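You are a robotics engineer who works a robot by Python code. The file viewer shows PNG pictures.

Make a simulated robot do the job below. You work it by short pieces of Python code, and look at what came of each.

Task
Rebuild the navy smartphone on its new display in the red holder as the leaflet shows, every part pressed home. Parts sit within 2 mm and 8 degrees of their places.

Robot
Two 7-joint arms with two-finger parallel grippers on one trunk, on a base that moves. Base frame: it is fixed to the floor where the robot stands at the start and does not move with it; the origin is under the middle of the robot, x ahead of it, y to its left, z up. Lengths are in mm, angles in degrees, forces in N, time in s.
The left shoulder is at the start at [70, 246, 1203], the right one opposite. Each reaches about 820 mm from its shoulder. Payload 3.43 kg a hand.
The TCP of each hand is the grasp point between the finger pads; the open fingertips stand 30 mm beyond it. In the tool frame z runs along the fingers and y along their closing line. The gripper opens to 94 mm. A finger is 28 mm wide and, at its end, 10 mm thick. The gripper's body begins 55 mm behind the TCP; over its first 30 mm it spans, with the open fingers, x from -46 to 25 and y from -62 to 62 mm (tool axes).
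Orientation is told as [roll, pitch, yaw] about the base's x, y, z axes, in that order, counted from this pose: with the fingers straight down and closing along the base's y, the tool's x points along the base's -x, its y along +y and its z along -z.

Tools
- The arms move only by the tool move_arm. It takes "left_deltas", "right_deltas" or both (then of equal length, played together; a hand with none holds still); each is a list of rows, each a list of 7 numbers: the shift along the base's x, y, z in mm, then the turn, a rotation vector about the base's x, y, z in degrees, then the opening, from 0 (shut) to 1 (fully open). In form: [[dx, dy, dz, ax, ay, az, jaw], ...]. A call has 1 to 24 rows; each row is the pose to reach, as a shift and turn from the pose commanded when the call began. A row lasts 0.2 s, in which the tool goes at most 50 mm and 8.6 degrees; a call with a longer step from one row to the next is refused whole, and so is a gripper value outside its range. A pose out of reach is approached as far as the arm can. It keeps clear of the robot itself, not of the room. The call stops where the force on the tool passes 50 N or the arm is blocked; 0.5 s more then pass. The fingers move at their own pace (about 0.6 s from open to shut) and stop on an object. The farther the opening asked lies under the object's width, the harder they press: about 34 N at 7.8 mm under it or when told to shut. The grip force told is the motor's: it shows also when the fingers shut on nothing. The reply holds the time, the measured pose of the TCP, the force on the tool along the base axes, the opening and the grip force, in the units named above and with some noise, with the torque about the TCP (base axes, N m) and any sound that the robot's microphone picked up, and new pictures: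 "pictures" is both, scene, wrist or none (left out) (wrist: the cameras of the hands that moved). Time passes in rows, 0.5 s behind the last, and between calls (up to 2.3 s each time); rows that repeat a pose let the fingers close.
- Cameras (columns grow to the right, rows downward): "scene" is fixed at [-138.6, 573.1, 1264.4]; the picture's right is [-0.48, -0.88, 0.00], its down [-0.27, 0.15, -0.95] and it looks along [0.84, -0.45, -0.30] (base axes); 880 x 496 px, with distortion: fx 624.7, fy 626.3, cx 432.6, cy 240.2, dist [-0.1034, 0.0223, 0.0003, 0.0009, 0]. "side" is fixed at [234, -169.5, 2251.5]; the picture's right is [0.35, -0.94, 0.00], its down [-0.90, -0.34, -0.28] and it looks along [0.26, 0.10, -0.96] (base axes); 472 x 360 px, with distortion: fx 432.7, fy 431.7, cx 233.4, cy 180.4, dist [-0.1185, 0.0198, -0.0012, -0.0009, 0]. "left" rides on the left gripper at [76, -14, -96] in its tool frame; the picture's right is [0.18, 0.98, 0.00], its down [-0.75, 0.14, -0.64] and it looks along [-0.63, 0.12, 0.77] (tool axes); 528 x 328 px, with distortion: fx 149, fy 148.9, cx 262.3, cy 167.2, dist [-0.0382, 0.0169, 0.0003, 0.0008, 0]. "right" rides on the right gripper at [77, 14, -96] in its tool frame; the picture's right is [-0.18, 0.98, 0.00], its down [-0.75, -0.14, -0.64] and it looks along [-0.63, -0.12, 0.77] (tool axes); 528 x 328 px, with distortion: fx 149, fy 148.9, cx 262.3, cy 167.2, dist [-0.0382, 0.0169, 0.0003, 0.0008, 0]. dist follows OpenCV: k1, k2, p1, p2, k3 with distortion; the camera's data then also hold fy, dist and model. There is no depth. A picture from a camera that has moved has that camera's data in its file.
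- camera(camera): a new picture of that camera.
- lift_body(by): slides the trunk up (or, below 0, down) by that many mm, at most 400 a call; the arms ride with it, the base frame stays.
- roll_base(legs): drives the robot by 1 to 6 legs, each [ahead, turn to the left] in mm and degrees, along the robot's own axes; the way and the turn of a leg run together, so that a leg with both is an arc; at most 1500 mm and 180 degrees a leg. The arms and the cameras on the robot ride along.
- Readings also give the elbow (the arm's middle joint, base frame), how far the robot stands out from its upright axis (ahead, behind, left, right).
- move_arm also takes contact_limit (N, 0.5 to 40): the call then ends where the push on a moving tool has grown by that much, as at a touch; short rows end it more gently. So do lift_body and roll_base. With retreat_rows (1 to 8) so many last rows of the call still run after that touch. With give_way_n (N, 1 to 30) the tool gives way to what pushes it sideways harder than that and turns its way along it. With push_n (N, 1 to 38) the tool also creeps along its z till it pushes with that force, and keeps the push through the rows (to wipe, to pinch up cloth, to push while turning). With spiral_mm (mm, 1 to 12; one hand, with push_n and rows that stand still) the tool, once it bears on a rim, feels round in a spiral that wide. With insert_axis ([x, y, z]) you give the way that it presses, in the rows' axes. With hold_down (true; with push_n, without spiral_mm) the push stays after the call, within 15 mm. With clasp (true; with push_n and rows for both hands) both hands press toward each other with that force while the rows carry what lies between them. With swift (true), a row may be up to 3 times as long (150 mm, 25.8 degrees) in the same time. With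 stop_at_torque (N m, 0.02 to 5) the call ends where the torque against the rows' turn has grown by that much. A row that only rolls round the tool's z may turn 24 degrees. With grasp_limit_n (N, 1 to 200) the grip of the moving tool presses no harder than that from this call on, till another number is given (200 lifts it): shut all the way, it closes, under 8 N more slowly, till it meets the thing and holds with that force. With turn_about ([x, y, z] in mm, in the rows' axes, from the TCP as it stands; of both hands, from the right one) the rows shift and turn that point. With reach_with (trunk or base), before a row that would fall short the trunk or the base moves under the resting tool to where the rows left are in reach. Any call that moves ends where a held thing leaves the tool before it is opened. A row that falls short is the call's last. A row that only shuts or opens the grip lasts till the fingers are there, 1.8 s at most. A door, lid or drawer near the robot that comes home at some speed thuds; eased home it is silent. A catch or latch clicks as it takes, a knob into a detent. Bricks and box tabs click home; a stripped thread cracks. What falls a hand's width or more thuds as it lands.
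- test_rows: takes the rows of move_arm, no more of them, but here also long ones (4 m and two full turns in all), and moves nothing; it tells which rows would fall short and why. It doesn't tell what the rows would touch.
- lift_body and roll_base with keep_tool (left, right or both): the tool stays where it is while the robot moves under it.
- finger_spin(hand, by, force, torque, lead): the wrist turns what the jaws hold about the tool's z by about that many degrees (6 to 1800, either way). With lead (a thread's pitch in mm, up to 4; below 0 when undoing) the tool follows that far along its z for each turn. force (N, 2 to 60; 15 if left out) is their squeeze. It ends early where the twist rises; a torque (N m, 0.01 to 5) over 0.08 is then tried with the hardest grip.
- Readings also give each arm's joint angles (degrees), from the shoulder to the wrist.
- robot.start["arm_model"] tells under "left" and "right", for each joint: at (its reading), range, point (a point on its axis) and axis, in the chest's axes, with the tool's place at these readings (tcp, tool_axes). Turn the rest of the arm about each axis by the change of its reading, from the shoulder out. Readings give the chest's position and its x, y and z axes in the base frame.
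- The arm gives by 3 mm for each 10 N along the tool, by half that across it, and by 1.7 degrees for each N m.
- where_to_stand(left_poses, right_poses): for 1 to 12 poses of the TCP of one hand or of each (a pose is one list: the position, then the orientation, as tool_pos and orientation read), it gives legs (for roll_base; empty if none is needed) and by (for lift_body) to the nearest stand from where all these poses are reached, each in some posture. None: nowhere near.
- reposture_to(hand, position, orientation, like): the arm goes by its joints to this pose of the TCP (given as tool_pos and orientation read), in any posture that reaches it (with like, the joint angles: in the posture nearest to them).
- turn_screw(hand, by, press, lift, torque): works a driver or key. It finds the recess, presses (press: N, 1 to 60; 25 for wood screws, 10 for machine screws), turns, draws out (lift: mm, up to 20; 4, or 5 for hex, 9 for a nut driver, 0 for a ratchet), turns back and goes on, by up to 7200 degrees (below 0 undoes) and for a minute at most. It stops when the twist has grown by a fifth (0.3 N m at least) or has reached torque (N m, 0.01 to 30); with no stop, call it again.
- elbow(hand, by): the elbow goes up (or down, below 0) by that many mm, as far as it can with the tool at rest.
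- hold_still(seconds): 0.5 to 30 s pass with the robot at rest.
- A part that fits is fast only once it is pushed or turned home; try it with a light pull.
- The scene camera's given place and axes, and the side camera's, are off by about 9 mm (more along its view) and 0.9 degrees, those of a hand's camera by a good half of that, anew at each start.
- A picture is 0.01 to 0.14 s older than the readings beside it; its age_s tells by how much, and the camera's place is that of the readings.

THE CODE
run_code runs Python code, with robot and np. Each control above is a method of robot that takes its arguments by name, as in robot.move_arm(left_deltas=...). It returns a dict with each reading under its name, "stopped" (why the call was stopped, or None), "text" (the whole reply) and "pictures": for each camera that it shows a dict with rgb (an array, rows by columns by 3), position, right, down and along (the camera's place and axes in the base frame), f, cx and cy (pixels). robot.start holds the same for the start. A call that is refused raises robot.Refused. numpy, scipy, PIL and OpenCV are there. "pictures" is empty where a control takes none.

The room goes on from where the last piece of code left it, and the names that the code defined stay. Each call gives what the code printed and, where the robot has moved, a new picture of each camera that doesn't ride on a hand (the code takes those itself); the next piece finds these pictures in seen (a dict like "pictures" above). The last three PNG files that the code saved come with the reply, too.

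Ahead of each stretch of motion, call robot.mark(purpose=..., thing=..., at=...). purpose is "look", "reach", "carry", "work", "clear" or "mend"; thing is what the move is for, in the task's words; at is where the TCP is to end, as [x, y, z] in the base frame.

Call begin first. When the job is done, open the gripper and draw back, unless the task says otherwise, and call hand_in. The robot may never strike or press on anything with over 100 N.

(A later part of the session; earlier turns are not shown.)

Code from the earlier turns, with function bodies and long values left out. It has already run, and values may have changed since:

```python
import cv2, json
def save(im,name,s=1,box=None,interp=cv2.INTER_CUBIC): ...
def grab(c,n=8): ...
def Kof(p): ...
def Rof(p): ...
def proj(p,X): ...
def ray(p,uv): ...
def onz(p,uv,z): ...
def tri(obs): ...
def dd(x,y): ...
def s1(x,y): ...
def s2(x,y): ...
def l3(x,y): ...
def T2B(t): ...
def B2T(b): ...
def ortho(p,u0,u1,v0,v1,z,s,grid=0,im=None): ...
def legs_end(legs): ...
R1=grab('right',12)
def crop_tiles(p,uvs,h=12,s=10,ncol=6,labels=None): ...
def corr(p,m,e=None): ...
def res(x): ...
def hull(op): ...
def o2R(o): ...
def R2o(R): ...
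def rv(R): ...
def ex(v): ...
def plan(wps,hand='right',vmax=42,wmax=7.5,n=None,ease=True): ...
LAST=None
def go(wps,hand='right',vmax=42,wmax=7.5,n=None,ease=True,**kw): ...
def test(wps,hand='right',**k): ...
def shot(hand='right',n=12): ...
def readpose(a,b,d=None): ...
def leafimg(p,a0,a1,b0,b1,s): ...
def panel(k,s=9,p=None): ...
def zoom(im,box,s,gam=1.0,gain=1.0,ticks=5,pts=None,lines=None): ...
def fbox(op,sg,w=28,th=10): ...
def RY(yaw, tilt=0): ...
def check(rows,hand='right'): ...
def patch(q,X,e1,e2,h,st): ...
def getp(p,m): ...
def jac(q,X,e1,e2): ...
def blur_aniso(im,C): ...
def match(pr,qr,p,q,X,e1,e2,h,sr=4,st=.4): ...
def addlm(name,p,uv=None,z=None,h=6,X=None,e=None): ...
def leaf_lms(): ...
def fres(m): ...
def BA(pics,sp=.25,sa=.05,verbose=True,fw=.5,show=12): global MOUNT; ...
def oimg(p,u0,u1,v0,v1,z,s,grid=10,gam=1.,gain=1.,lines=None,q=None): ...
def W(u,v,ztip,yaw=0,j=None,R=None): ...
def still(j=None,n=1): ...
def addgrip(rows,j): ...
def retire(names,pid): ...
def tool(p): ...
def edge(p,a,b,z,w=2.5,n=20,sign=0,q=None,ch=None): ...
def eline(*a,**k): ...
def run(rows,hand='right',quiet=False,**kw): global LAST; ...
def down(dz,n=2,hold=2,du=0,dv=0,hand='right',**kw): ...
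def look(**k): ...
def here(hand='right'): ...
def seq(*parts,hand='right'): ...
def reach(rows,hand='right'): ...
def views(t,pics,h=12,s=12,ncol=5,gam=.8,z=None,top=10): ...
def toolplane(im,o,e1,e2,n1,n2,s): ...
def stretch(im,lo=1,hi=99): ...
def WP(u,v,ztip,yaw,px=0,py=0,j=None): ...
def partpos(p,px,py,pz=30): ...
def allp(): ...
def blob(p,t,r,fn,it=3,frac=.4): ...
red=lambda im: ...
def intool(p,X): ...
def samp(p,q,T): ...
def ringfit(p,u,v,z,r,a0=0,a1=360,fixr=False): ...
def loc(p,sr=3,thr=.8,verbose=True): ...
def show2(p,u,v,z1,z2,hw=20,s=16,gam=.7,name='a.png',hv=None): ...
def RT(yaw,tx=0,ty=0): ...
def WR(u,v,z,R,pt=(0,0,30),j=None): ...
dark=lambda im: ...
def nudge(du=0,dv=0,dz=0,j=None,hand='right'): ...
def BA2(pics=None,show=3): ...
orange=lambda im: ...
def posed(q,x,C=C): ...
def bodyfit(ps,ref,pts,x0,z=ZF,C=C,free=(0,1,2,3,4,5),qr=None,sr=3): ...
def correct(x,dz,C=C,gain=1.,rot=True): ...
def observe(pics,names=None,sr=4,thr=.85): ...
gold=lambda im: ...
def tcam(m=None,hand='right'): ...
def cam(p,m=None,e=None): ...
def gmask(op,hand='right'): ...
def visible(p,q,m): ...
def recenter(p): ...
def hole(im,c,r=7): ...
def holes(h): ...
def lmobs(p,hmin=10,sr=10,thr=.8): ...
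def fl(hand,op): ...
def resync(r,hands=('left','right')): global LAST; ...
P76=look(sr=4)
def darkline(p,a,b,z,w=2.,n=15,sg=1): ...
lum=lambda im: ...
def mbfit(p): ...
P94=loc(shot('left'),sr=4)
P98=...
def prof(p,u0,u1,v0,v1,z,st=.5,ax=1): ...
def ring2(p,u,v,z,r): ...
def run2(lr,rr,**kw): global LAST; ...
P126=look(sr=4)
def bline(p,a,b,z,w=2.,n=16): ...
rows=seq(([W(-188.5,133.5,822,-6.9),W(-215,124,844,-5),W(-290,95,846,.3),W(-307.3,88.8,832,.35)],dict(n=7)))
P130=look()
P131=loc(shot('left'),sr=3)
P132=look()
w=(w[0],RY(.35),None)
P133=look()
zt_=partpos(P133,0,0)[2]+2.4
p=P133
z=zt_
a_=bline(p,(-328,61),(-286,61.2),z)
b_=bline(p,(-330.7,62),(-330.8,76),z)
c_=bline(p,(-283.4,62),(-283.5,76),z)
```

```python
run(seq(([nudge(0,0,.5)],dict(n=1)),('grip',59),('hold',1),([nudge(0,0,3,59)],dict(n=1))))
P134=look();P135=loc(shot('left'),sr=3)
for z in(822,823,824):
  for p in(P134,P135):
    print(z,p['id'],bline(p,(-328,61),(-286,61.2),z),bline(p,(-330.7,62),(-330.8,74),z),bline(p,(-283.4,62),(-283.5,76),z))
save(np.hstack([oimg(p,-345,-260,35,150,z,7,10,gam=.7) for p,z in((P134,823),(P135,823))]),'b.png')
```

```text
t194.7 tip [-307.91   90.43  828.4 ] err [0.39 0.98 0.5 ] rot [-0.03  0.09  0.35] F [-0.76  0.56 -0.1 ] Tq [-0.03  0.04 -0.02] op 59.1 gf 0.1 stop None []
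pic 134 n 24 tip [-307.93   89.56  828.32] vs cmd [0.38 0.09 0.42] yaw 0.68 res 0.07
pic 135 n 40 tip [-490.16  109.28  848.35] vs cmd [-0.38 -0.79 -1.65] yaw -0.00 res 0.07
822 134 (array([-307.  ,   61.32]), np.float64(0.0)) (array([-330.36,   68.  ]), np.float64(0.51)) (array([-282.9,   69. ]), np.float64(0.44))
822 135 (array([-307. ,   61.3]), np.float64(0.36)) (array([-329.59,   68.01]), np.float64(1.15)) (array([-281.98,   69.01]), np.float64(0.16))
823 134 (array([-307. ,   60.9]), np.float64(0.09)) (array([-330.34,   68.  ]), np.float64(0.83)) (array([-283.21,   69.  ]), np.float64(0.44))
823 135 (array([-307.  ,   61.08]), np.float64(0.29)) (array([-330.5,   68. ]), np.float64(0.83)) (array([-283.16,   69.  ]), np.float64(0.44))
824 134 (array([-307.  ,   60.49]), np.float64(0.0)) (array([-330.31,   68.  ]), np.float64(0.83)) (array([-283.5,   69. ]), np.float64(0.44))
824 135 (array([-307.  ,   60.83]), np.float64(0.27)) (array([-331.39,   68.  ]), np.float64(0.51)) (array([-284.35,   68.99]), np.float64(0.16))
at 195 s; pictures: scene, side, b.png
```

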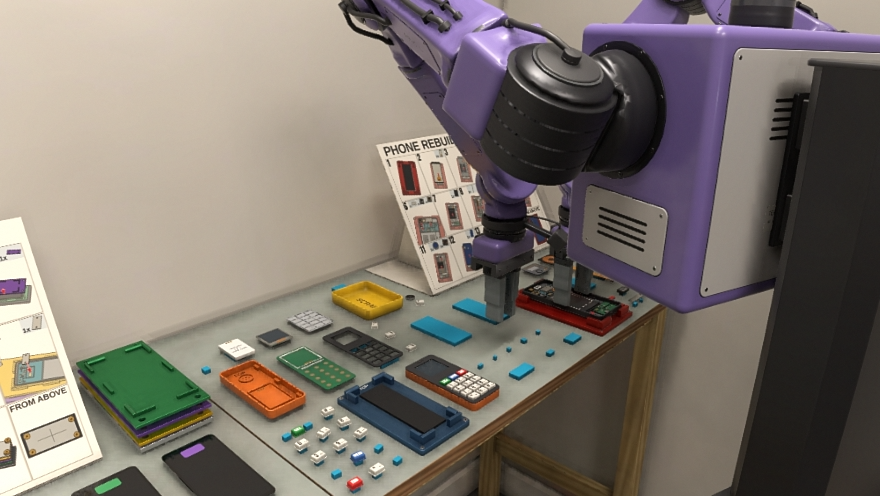

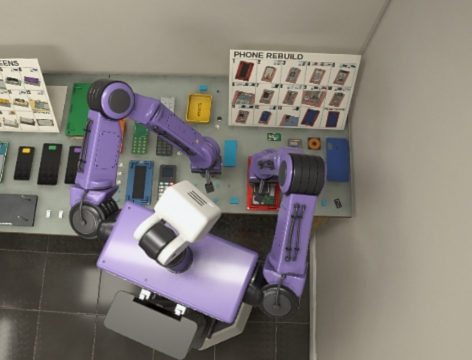

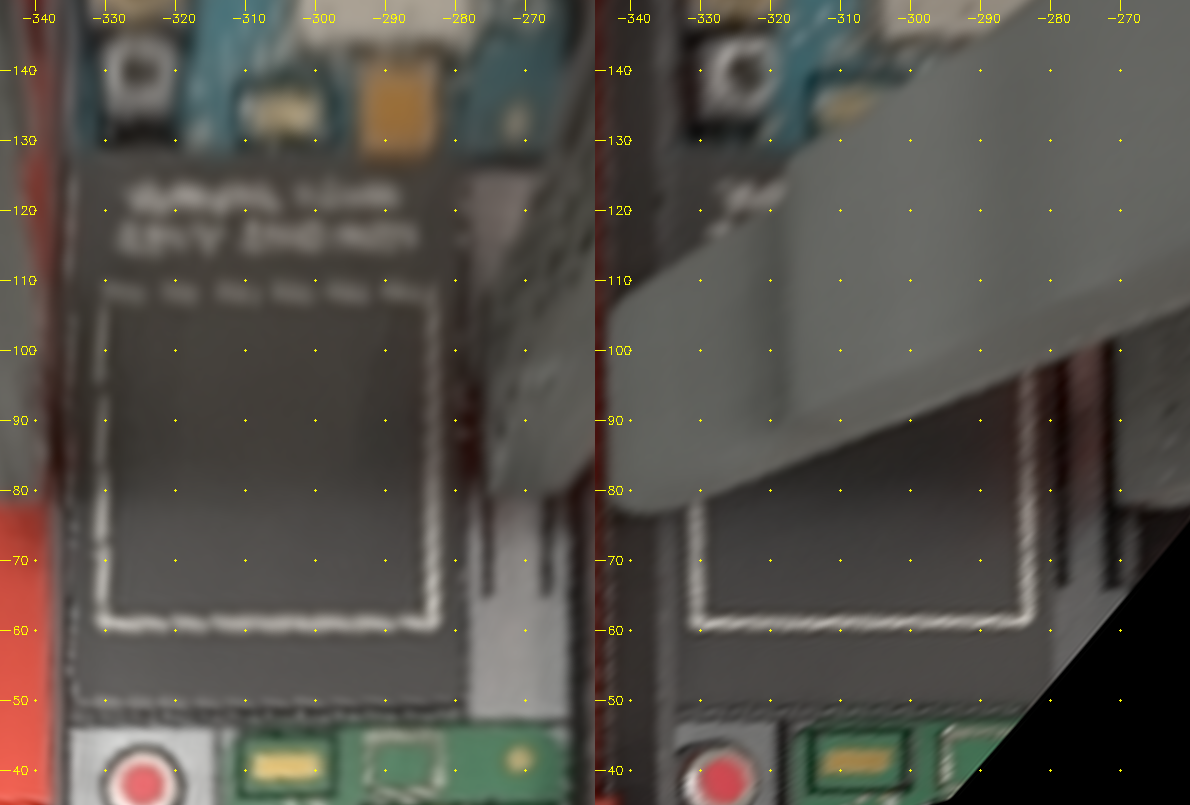

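```python
robot.mark(purpose='work',thing='battery',at=[float(x) for x in T2B([-305,95,852])])
rows=seq(([nudge(3,6,-1,6)],dict(n=3)),([nudge(3,6,-10.2,6)],dict(n=3)),('hold',2))
run(rows);Pa=look()
```

```text
t196.8 tip [-305.34   95.41  821.6 ] err [ 0.01 -0.2   3.9 ] rot [ 0.16 -0.16  0.35] F [-0.47 -0.18 11.11] Tq [-0.12  0.04 -0.02] op 21.6 gf 1.0 stop None ['heard: snap']
pic 136 n 20 tip [-305.62   95.1   821.79] vs cmd [-0.28 -0.45  4.09] yaw 0.68 res 0.05
at 197 s; pictures: scene, side
```

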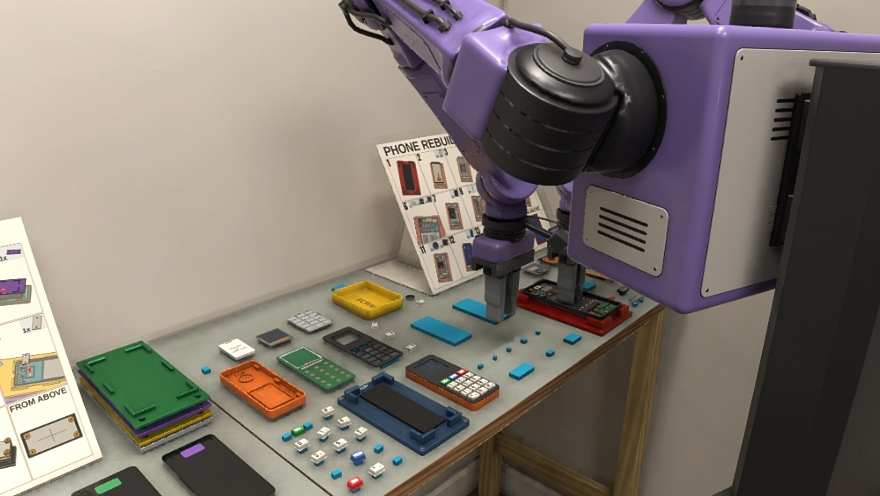

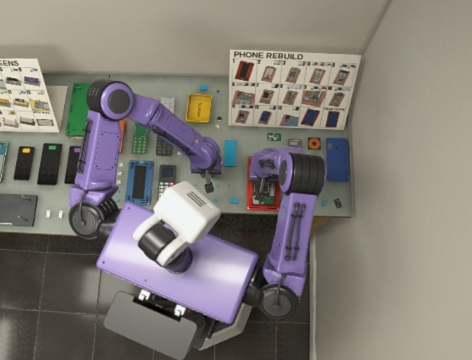

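```python
def multi(ps,u0,u1,v0,v1,z,s,gam=.75,grid=10):
    T=[]
    for p in ps:
        im=oimg(p,u0,u1,v0,v1,z,s,grid,gam);d=B2T(cam(p)['position'])-[(u0+u1)/2,(v0+v1)/2,z]
        cv2.putText(im,'%s (%.2f,%.2f)'%(p.get('id'),d[0]/d[2],d[1]/d[2]),(30,im.shape[0]-6),0,.5,(0,255,255),1);T.append(im)
    return np.hstack(T)
save(multi([P126,P98,P134],-145,-75,88,215,808,6.6),'a.png')
save(multi([P76,R1,P94],-145,-75,88,215,808,6.6),'b.png')
save(np.hstack([panel(8,11)[200:1050,100:950],panel(9,11)[200:1050,150:700]]),'c.png')
```

```text
at 197 s; pictures: a.png, b.png, c.png
```

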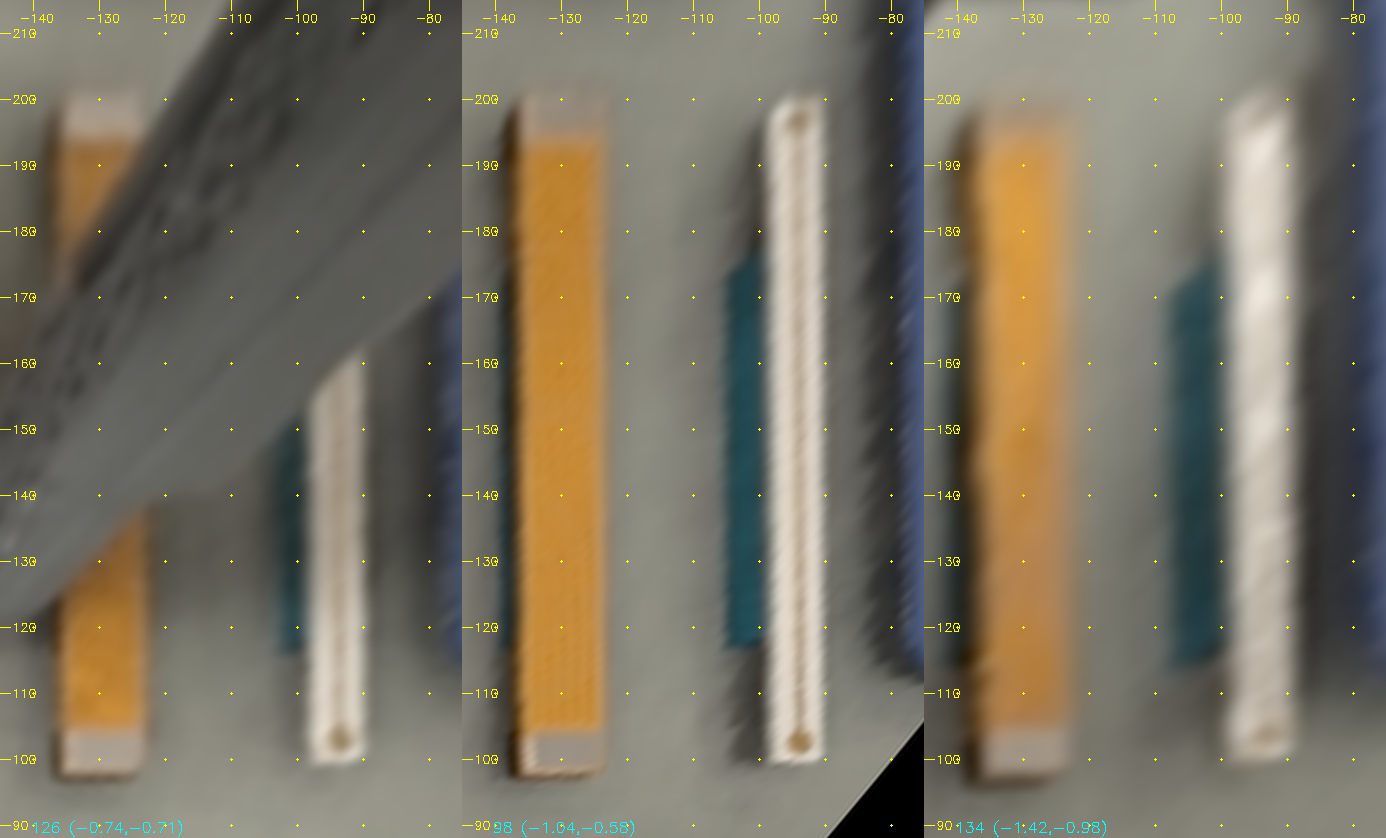

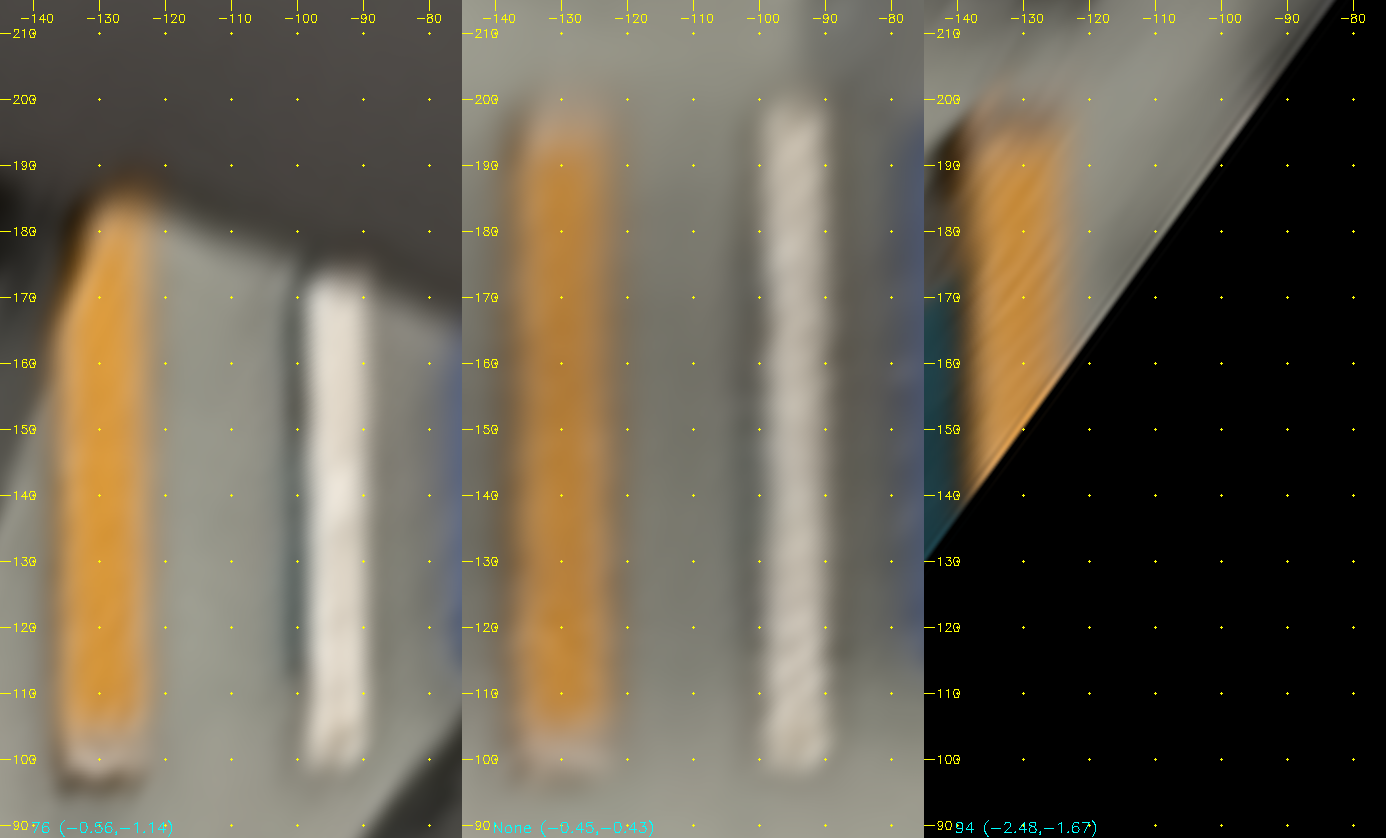

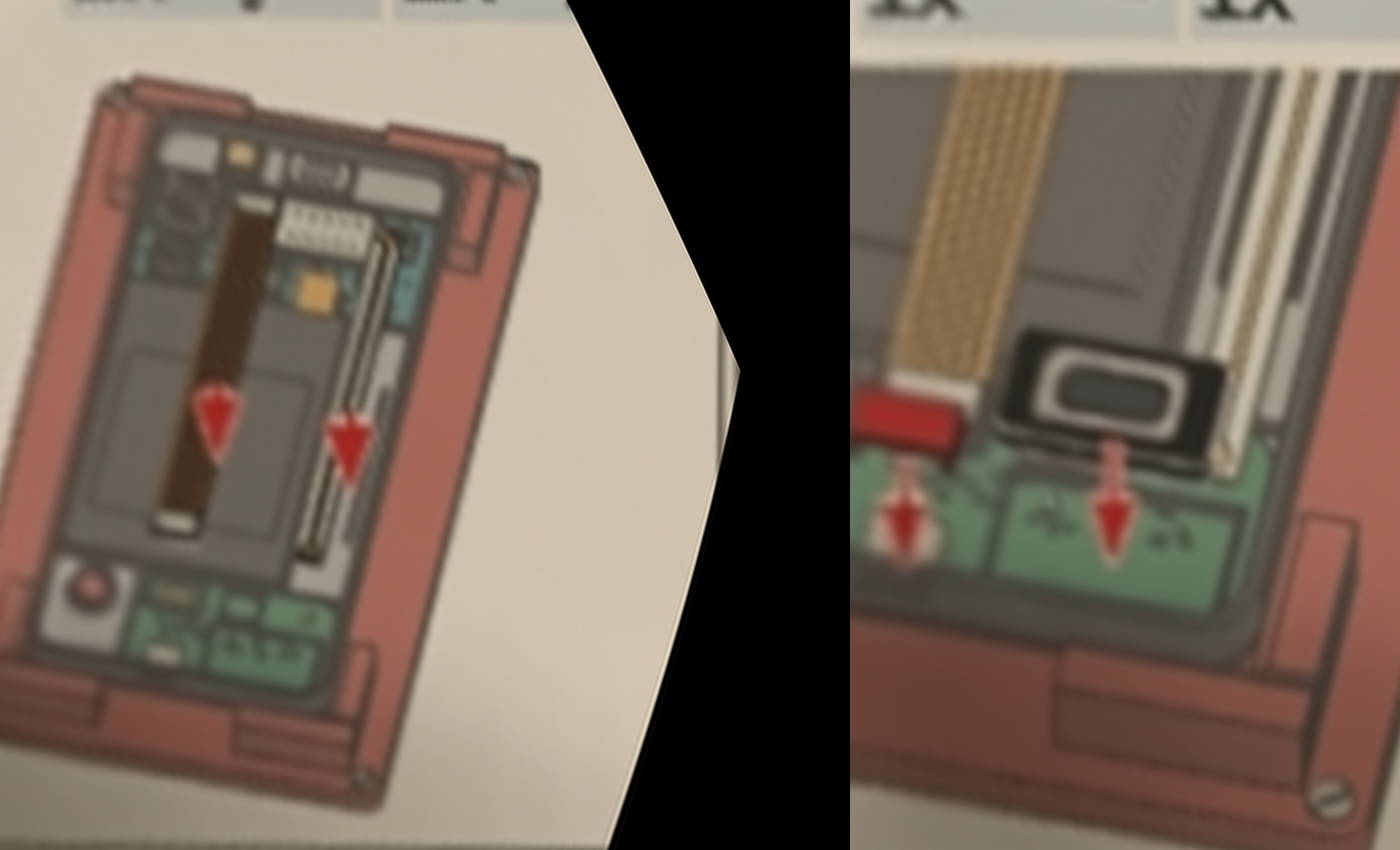

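```python
robot.mark(purpose='reach',thing='coax cable',at=[float(x) for x in T2B([-94,150,836])])
h=here()
rows=seq(([W(h[0],h[1],832,.35,16)],dict(n=2)),([W(-270,105,846,.2,16),W(-115,147,836,0,16),W(-94.3,150,814,-.2,16)],dict(n=7)))
run(rows,grasp_limit_n=200);print(B2T(LAST['right_elbow']))
P137=look(sr=4);P138=loc(shot('left'),sr=3)
save(multi([P137],-145,-20,88,215,808,8),'a.png');save(P137['rgb'],'b.png',2.5);save(multi([P138],-345,-255,30,185,822.3,6.5),'c.png')
```

```text
t199.7 tip [-95.2  148.52 814.5 ] err [-0.85 -1.43  0.5 ] rot [ 0.06  0.13 -0.1 ] F [-0.25 -0.13  0.5 ] Tq [-0.01  0.01  0.  ] op 15.6 gf 0.1 stop None []
[-109.06  -63.51 1291.1 ]
pic 137 n 32 tip [-94.76 148.95 814.7 ] vs cmd [-0.43 -1.03  0.7 ] yaw -0.26 res 0.05
pic 138 n 38 tip [-490.05  109.21  848.29] vs cmd [-0.26 -0.88 -1.71] yaw 0.00 res 0.06
at 200 s; pictures: scene, side, a.png, b.png, c.png
```

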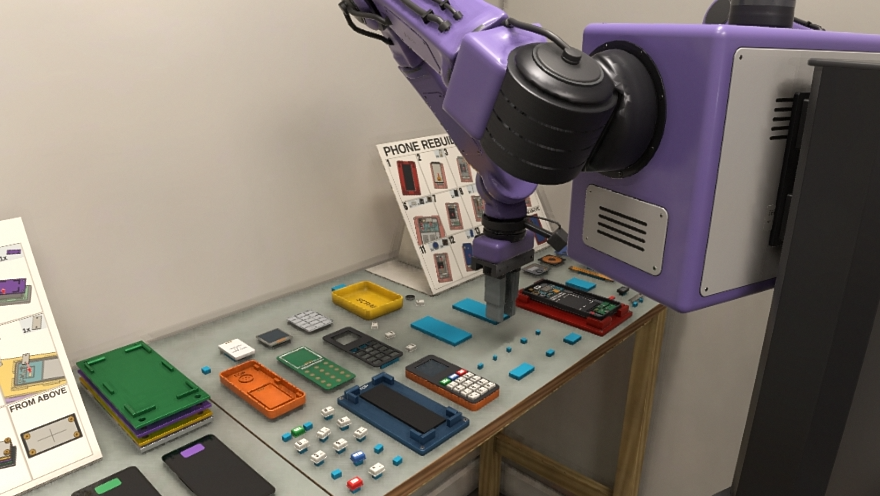

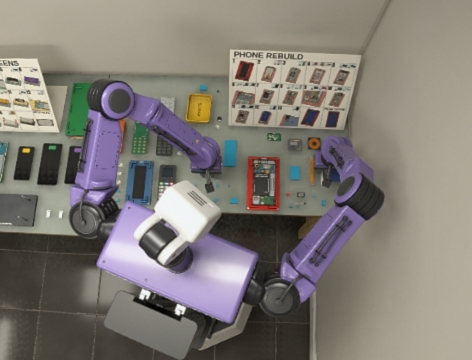

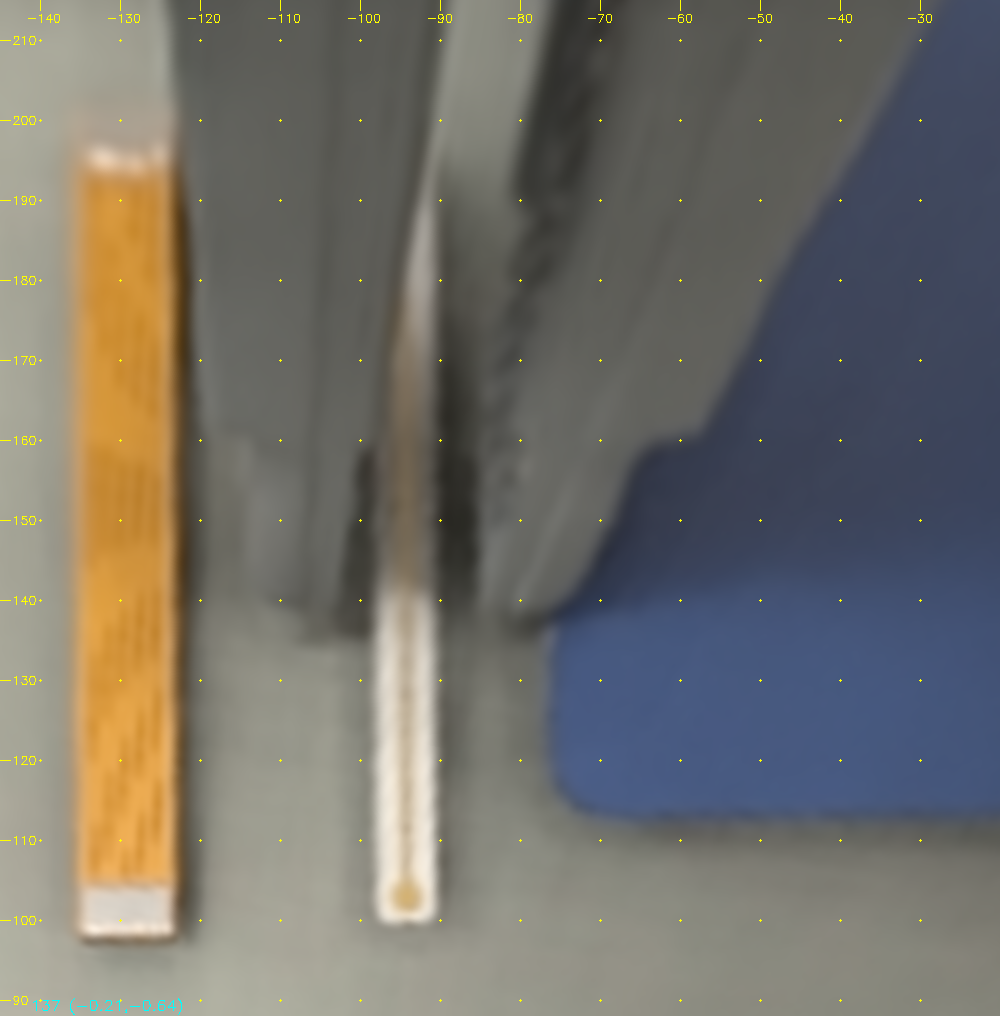

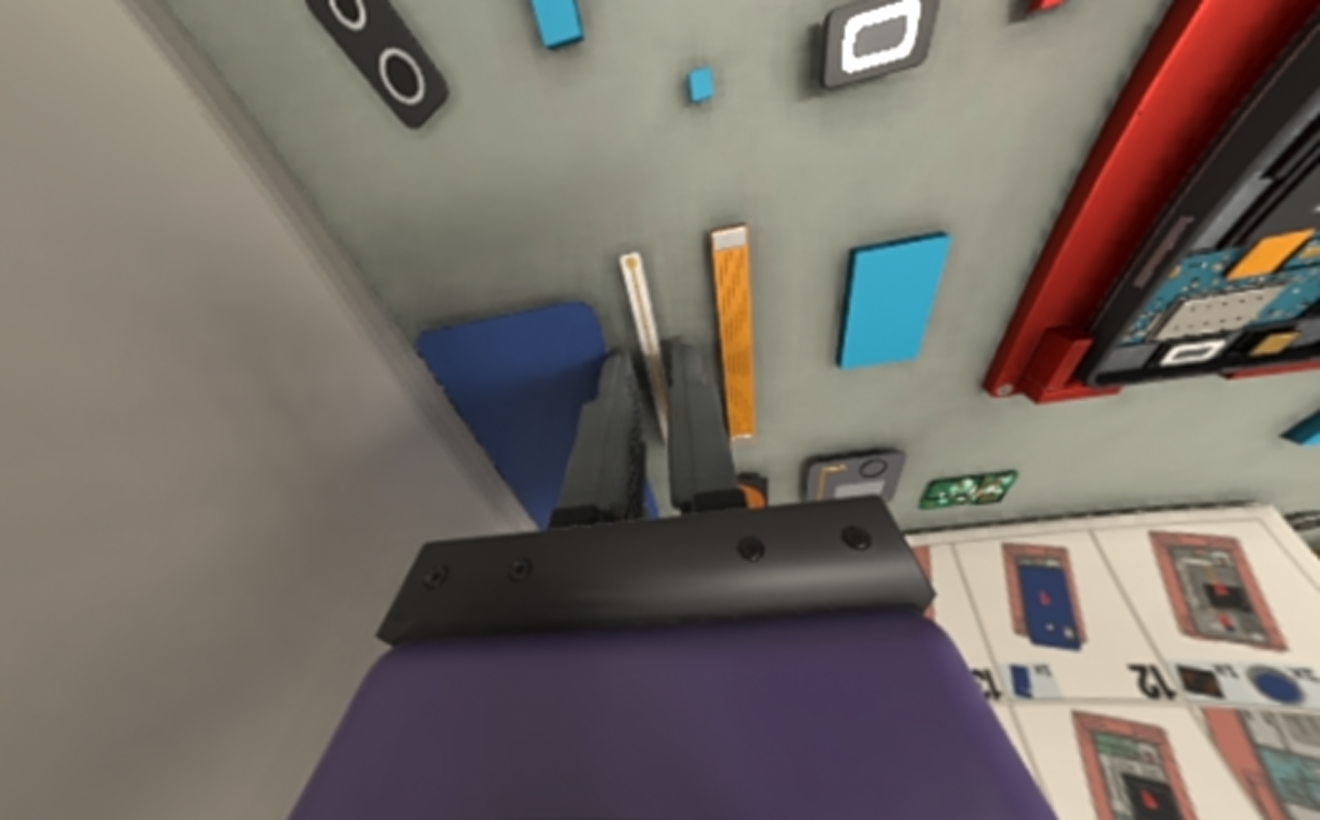

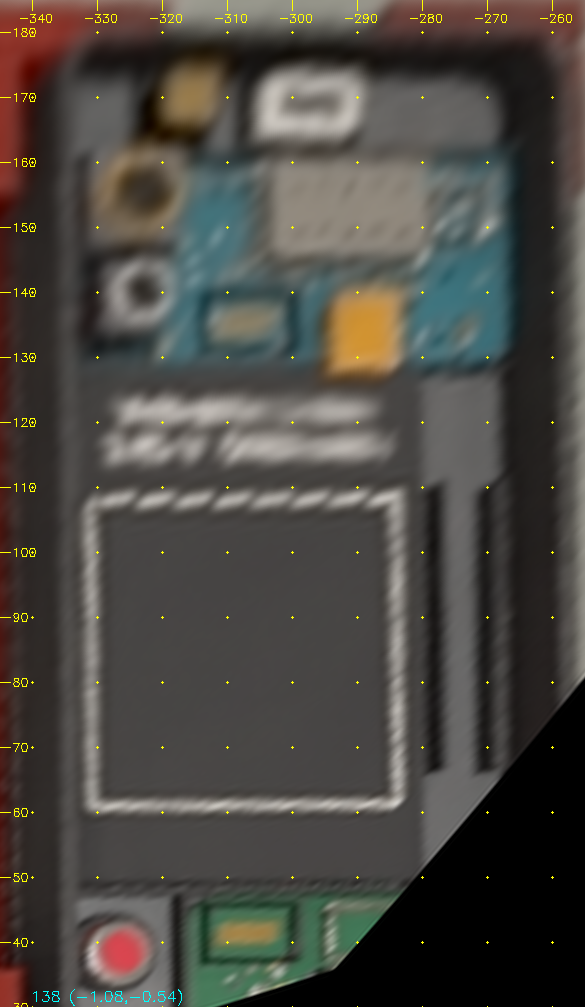

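```python
retire(['coaxE'],138)
w=nudge(.4,.6,-8.5,11);w=(w[0],RY(.2),w[2])
run(seq(([nudge(.3,.4,-2,11)],dict(n=1)),([w],dict(n=2))))
P139=look();t_=partpos(P139,0,0)
save(multi([P139],-112,-70,92,190,808,10),'a.png')
```

```text
t200.7 tip [-93.03 150.66 805.8 ] err [0.92 0.11 0.3 ] rot [ 0.06  0.13 -0.  ] F [-0.41 -0.6  -0.7 ] Tq [-0.03  0.04  0.  ] op 10.6 gf 0.1 stop None []
pic 139 n 27 tip [-93.5  151.01 805.73] vs cmd [0.43 0.49 0.23] yaw 0.31 res 0.05
at 201 s; pictures: scene, side, a.png
```

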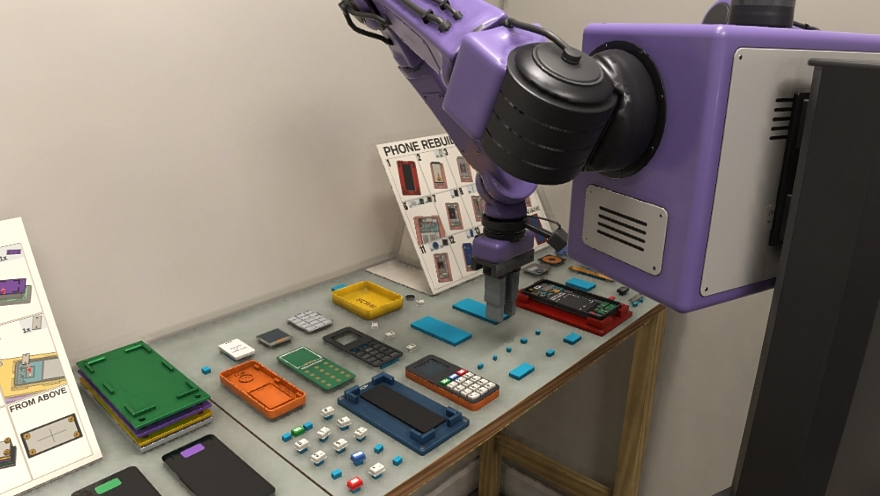

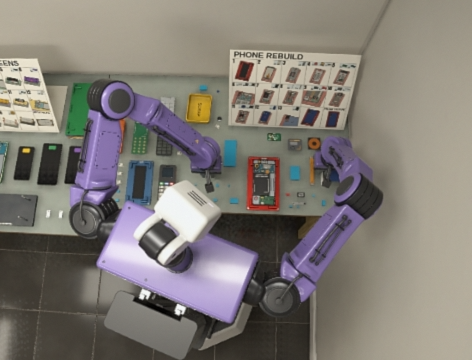

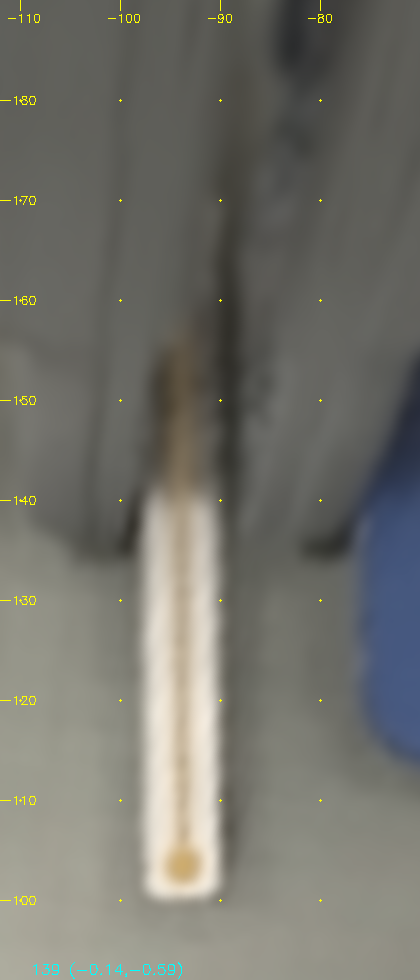

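```python
run(seq(('grip',0)),grasp_limit_n=6)
P140=look();gd=lambda im:im[...,0]-im[...,2]
d=blob(P140,[-93.7,103.5,808.5],3.2,gd);Xd=onz(cam(P140),d,808.5);dt=intool(P140,Xd);print(B2T(Xd),dt)
if 5<LAST['right_opening']<8.5:
    robot.mark(purpose='carry',thing='coax cable',at=[float(x) for x in T2B([-269.85,89.3,856])])
    cx=dt[0]-46.9
    rows=seq(([nudge(0,0,9)],dict(n=2)),([W(-120,142,838,.3),W(-250,95,843,.5),WP(-269.85,88.4,831.5,.5,cx,0)],dict(n=7)))
    run(rows)
    P141=look();P142=loc(shot('left'),sr=3);zt_=partpos(P141,0,0)[2]+(30-dt[2])
    save(np.hstack([multi([P141],-285,-255,30,145,z,9) for z in(zt_,819.6)]+[multi([P142],-285,-255,30,145,z,9) for z in(zt_,819.6)]),'a.png')
    print('dot',partpos(P141,*dt),B2T(onz(cam(P141),blob(P141,partpos(P141,*dt),3.2,gd),zt_)))
```

```text
t201.6 tip [-93.19 150.81 805.5 ] err [0.76 0.27 0.  ] rot [ 0.06  0.13 -0.  ] F [-0.19 -0.07 -0.03] Tq [ 0.01 -0.01  0.01] op 6.6 gf 8.4 stop None []
pic 140 n 27 tip [-93.7  151.22 805.39] vs cmd [ 0.25  0.69 -0.11] yaw 0.30 res 0.05
[-93.03 103.97 808.5 ] [47.26 -0.41 27.  ]
t203.9 tip [-269.62   87.85  831.6 ] err [ 0.13 -0.8   0.1 ] rot [-0.25  0.13  0.3 ] F [-0.38 -0.19 -0.9 ] Tq [-0.02  0.05 -0.01] op 6.7 gf 6.6 stop None []
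pic 141 n 19 tip [-269.54   88.91  831.58] vs cmd [0.22 0.21 0.08] yaw 0.72 res 0.09
pic 142 n 40 tip [-490.38  109.31  848.28] vs cmd [-0.61 -0.75 -1.72] yaw -0.02 res 0.06
dot [-268.54   41.67  834.67] [-268.53   41.69  834.58]
at 204 s; pictures: scene, side, a.png
```

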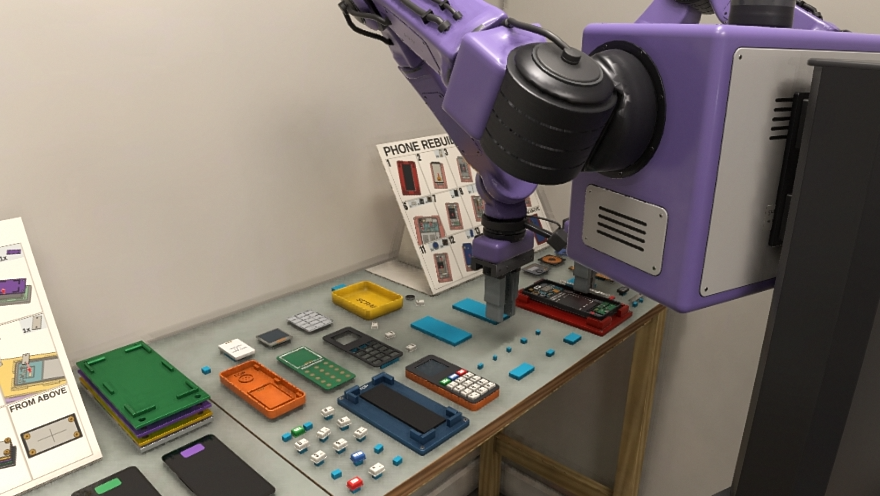

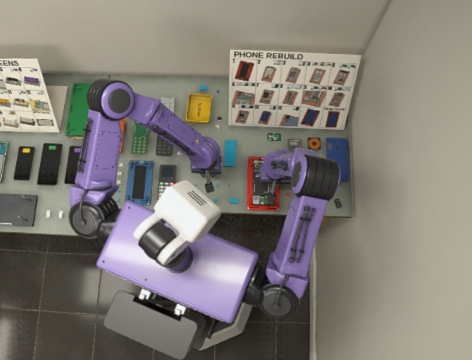

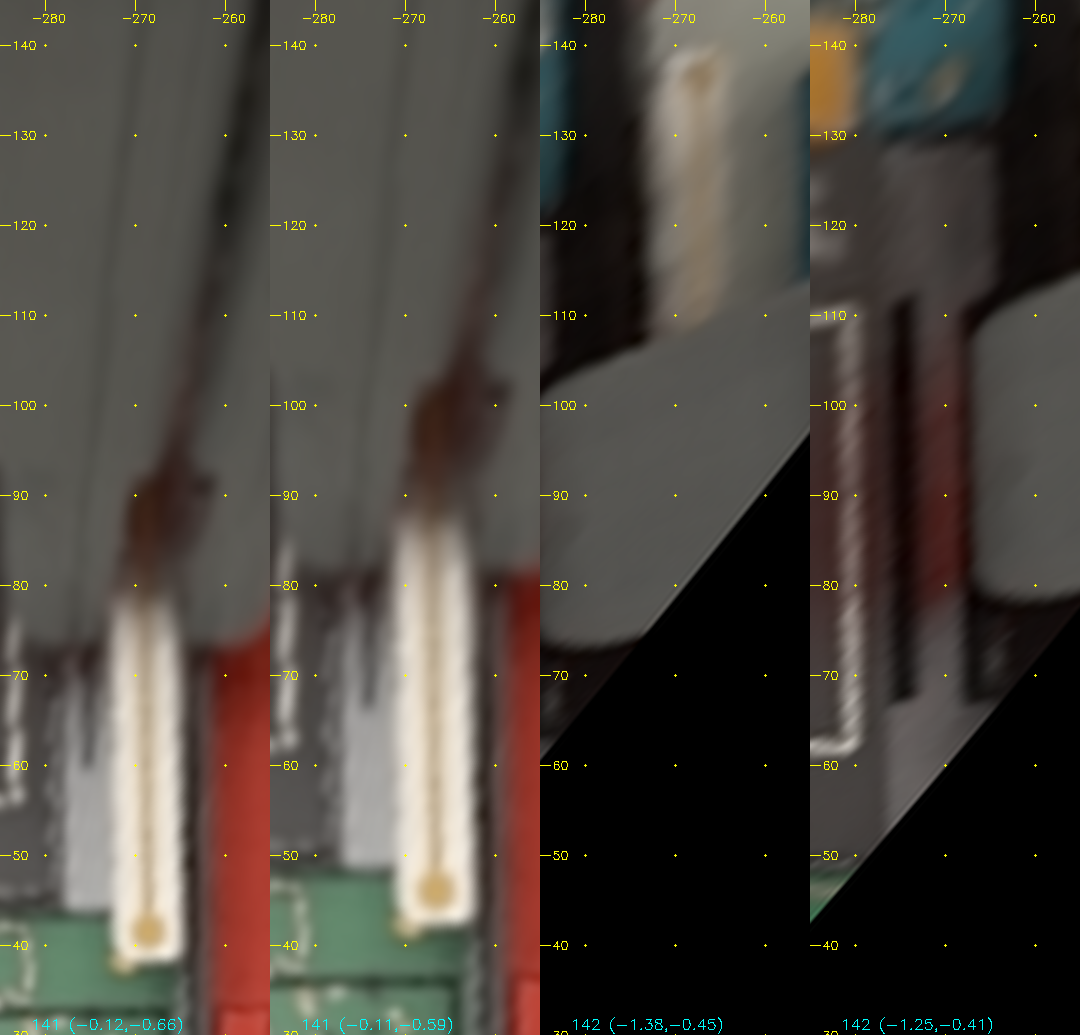

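```python
run(seq(([nudge(-1.1,.2,-5.6)],dict(n=2))))
P143=look();P144=loc(shot('left'),sr=3);zt_=partpos(P143,0,0)[2]+(30-dt[2])
save(np.hstack([multi([P143],-285,-255,30,145,z,9) for z in(zt_,819.6)]+[multi([P144],-285,-255,30,145,z,9) for z in(zt_,819.6)]),'a.png')
print('dot',partpos(P143,*dt),B2T(onz(cam(P143),blob(P143,partpos(P143,*dt),3.2,gd),zt_)))
print(darkline(P143,(-269.7,48),(-269.7,58),zt_,1.5),darkline(P143,(-269.7,64),(-269.7,74),zt_,1.5),'rail',darkline(P143,(-274.5,68),(-274.5,73),819.3,1.5))
```

```text
t204.6 tip [-270.75   88.09  826.7 ] err [ 0.15 -0.76  0.8 ] rot [-0.16  0.16  0.3 ] F [ 0.03 -0.22  0.  ] Tq [ 0.02 -0.04  0.03] op 6.7 gf 7.2 stop None []
pic 143 n 19 tip [-271.17   88.65  825.99] vs cmd [-0.29 -0.24  0.09] yaw 0.73 res 0.10
pic 144 n 39 tip [-490.22  109.29  848.23] vs cmd [-0.43 -0.81 -1.77] yaw 0.01 res 0.07
dot [-270.16   41.41  829.11] [-270.13   41.45  828.98]
(array([-270.25,   53.  ]), array([198., 178., 166., 169., 185., 204., 218., 225.], dtype=float32)) (array([-270.4,   69. ]), array([161., 148., 143., 148., 161., 175., 187., 192.], dtype=float32)) rail (array([-274.3,   70.5]), array([103., 100.,  89.,  77.,  69.,  73.,  93., 124.], dtype=float32))
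at 205 s; pictures: scene, side, a.png
```

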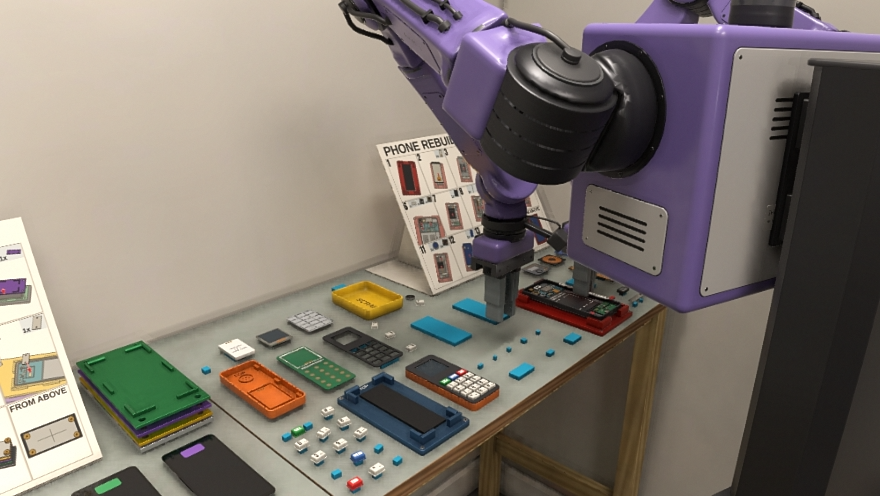

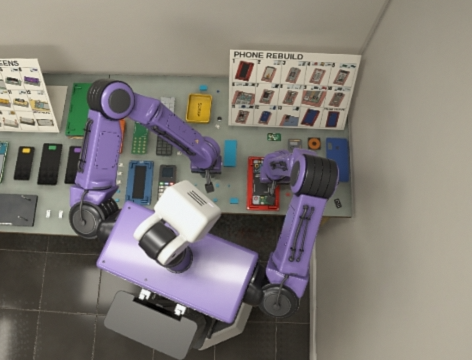

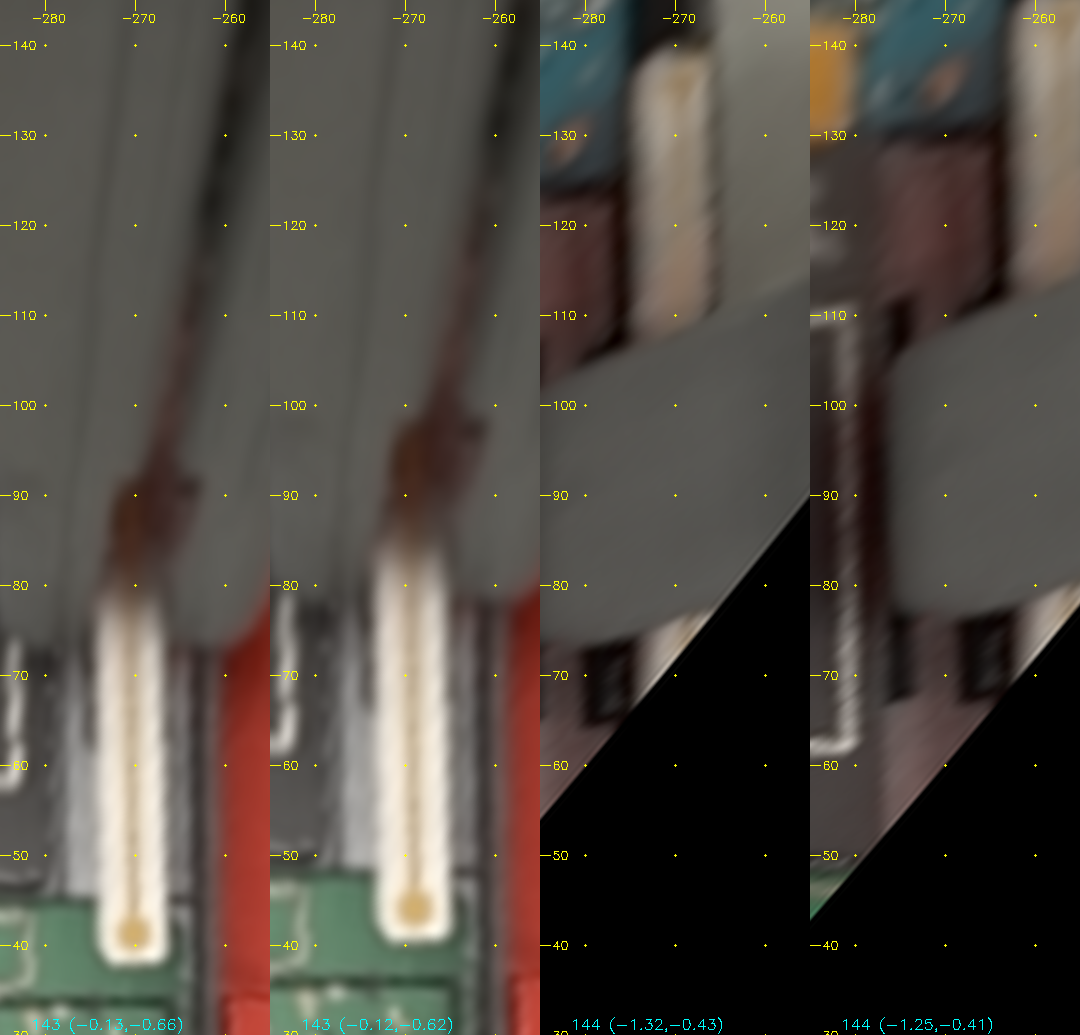

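```python
run(seq(([nudge(.45,.3,-.4)],dict(n=1))))
P145=look();zt_=partpos(P145,0,0)[2]+(30-dt[2]);nd=partpos(P145,*dt)
a_=darkline(P145,(-269.7,64),(-269.7,74),zt_,1.5)[0][0];b_=darkline(P145,(-274.5,68),(-274.5,73),819.3,1.5)[0][0];print(nd,a_,b_)
if abs(a_-b_-4.55)<.4:
    run(seq(('grip',10),('hold',1),([nudge(0,0,3,10)],dict(n=1))))
    P146=look();P147=loc(shot('left'),sr=3)
    save(np.hstack([multi([P146],-285,-255,30,145,z,9) for z in(823,821.5)]+[multi([P147],-285,-255,30,145,z,9) for z in(823,821.5)]),'a.png')
```

```text
t205.1 tip [-271.86   89.51  826.6 ] err [-1.41  0.36  1.1 ] rot [-0.16  0.16  0.3 ] F [ 0.34  0.41 -0.5 ] Tq [-0.01  0.03  0.03] op 6.7 gf 6.6 stop None []
pic 145 n 19 tip [-270.69   89.46  825.92] vs cmd [-0.25  0.26  0.42] yaw 0.75 res 0.12
[-269.66   42.22  829.  ] -269.95 -274.1
t206.3 tip [-271.58   89.15  828.4 ] err [-1.13 -0.05 -0.1 ] rot [-0.13  0.06  0.3 ] F [-0.22  0.28 -0.3 ] Tq [ 0.03  0.01 -0.02] op 8.9 gf 0.1 stop None []
pic 146 n 19 tip [-271.22   89.1   828.6 ] vs cmd [-0.78 -0.13  0.1 ] yaw 0.75 res 0.13
pic 147 n 39 tip [-490.25  109.2   848.24] vs cmd [-0.47 -0.89 -1.76] yaw -0.00 res 0.06
at 206 s; pictures: scene, side, a.png
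```

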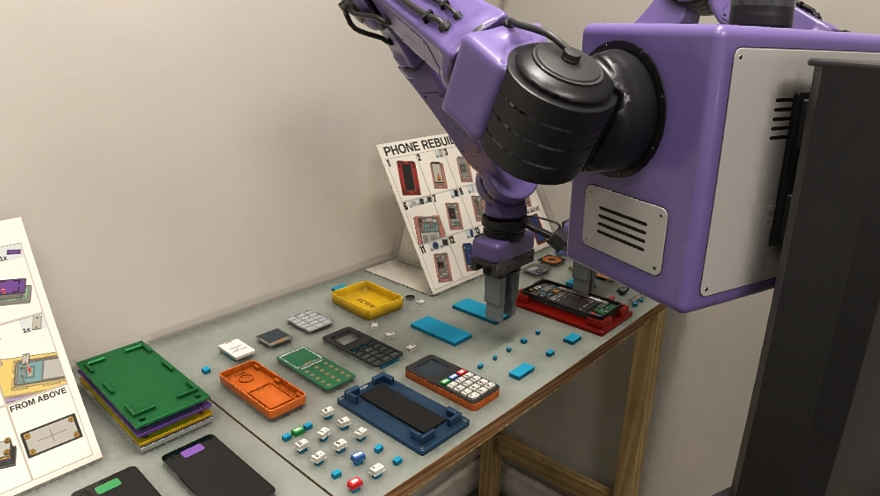

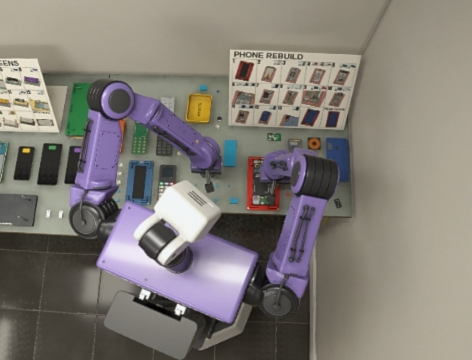

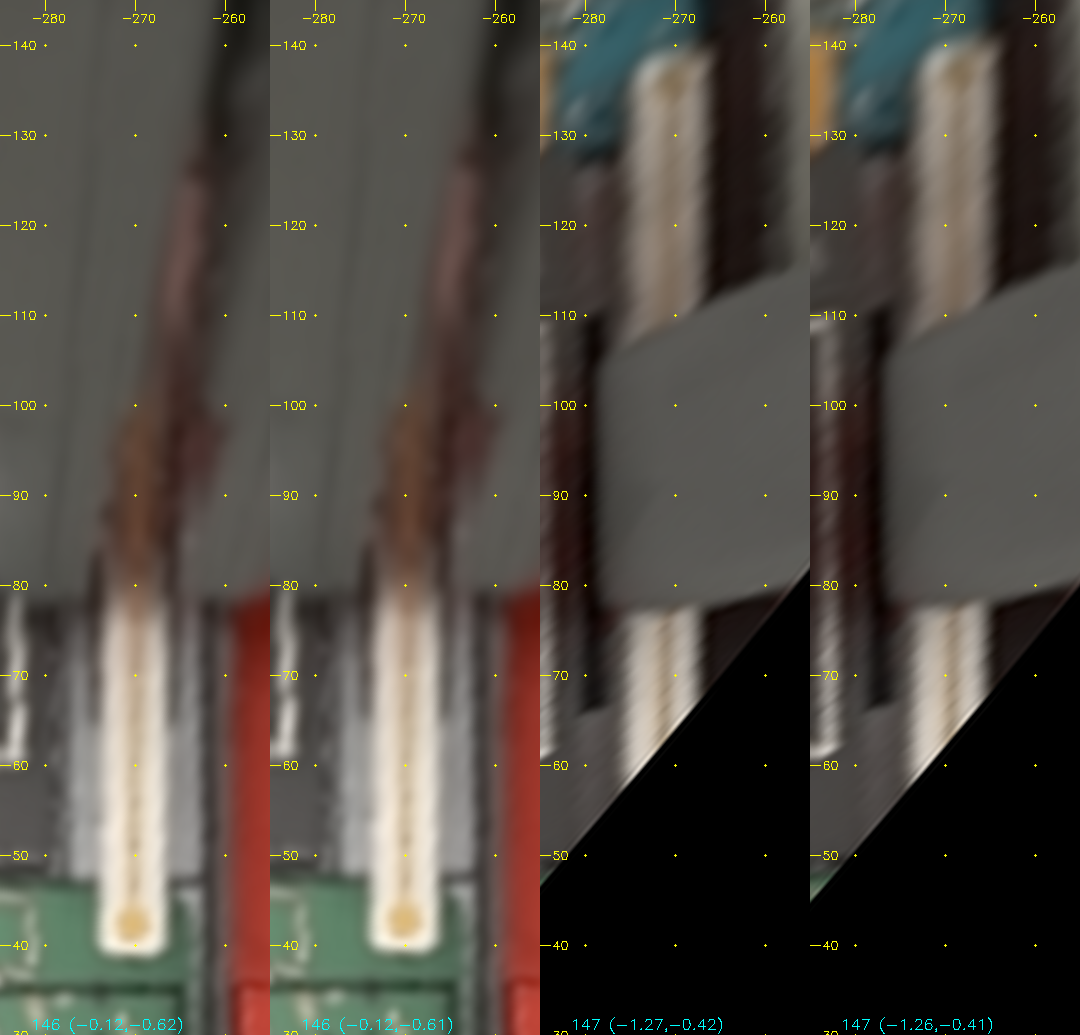

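```python
robot.mark(purpose='work',thing='coax cable',at=[float(x) for x in T2B([-272,88.6,852])])
ptc=(0,-8.5,30)
rows=seq(([WR(-269.2,88.6,827,RT(-.6,0,-12),ptc,0)],dict(n=2)),([WR(-269.2,88.6,821.0,RT(-.6,0,-12),ptc,0)],dict(n=2)),('hold',2))
run(rows,grasp_limit_n=200);Pa=look();print(partpos(Pa,*ptc))
```

```text
t207.7 tip [-276.5    88.33  823.86] err [ 1.02 -0.39  1.09] rot [ 0.03 -0.1   0.2 ] F [-0.76  0.19  0.54] Tq [-0.01  0.03 -0.04] op 0.1 gf 26.7 stop None []
pic 148 n 21 tip [-277.03   88.31  823.86] vs cmd [ 0.46 -0.42  1.09] yaw -0.31 res 0.21
[-268.72   88.27  822.1 ]
at 208 s; pictures: scene, side
```

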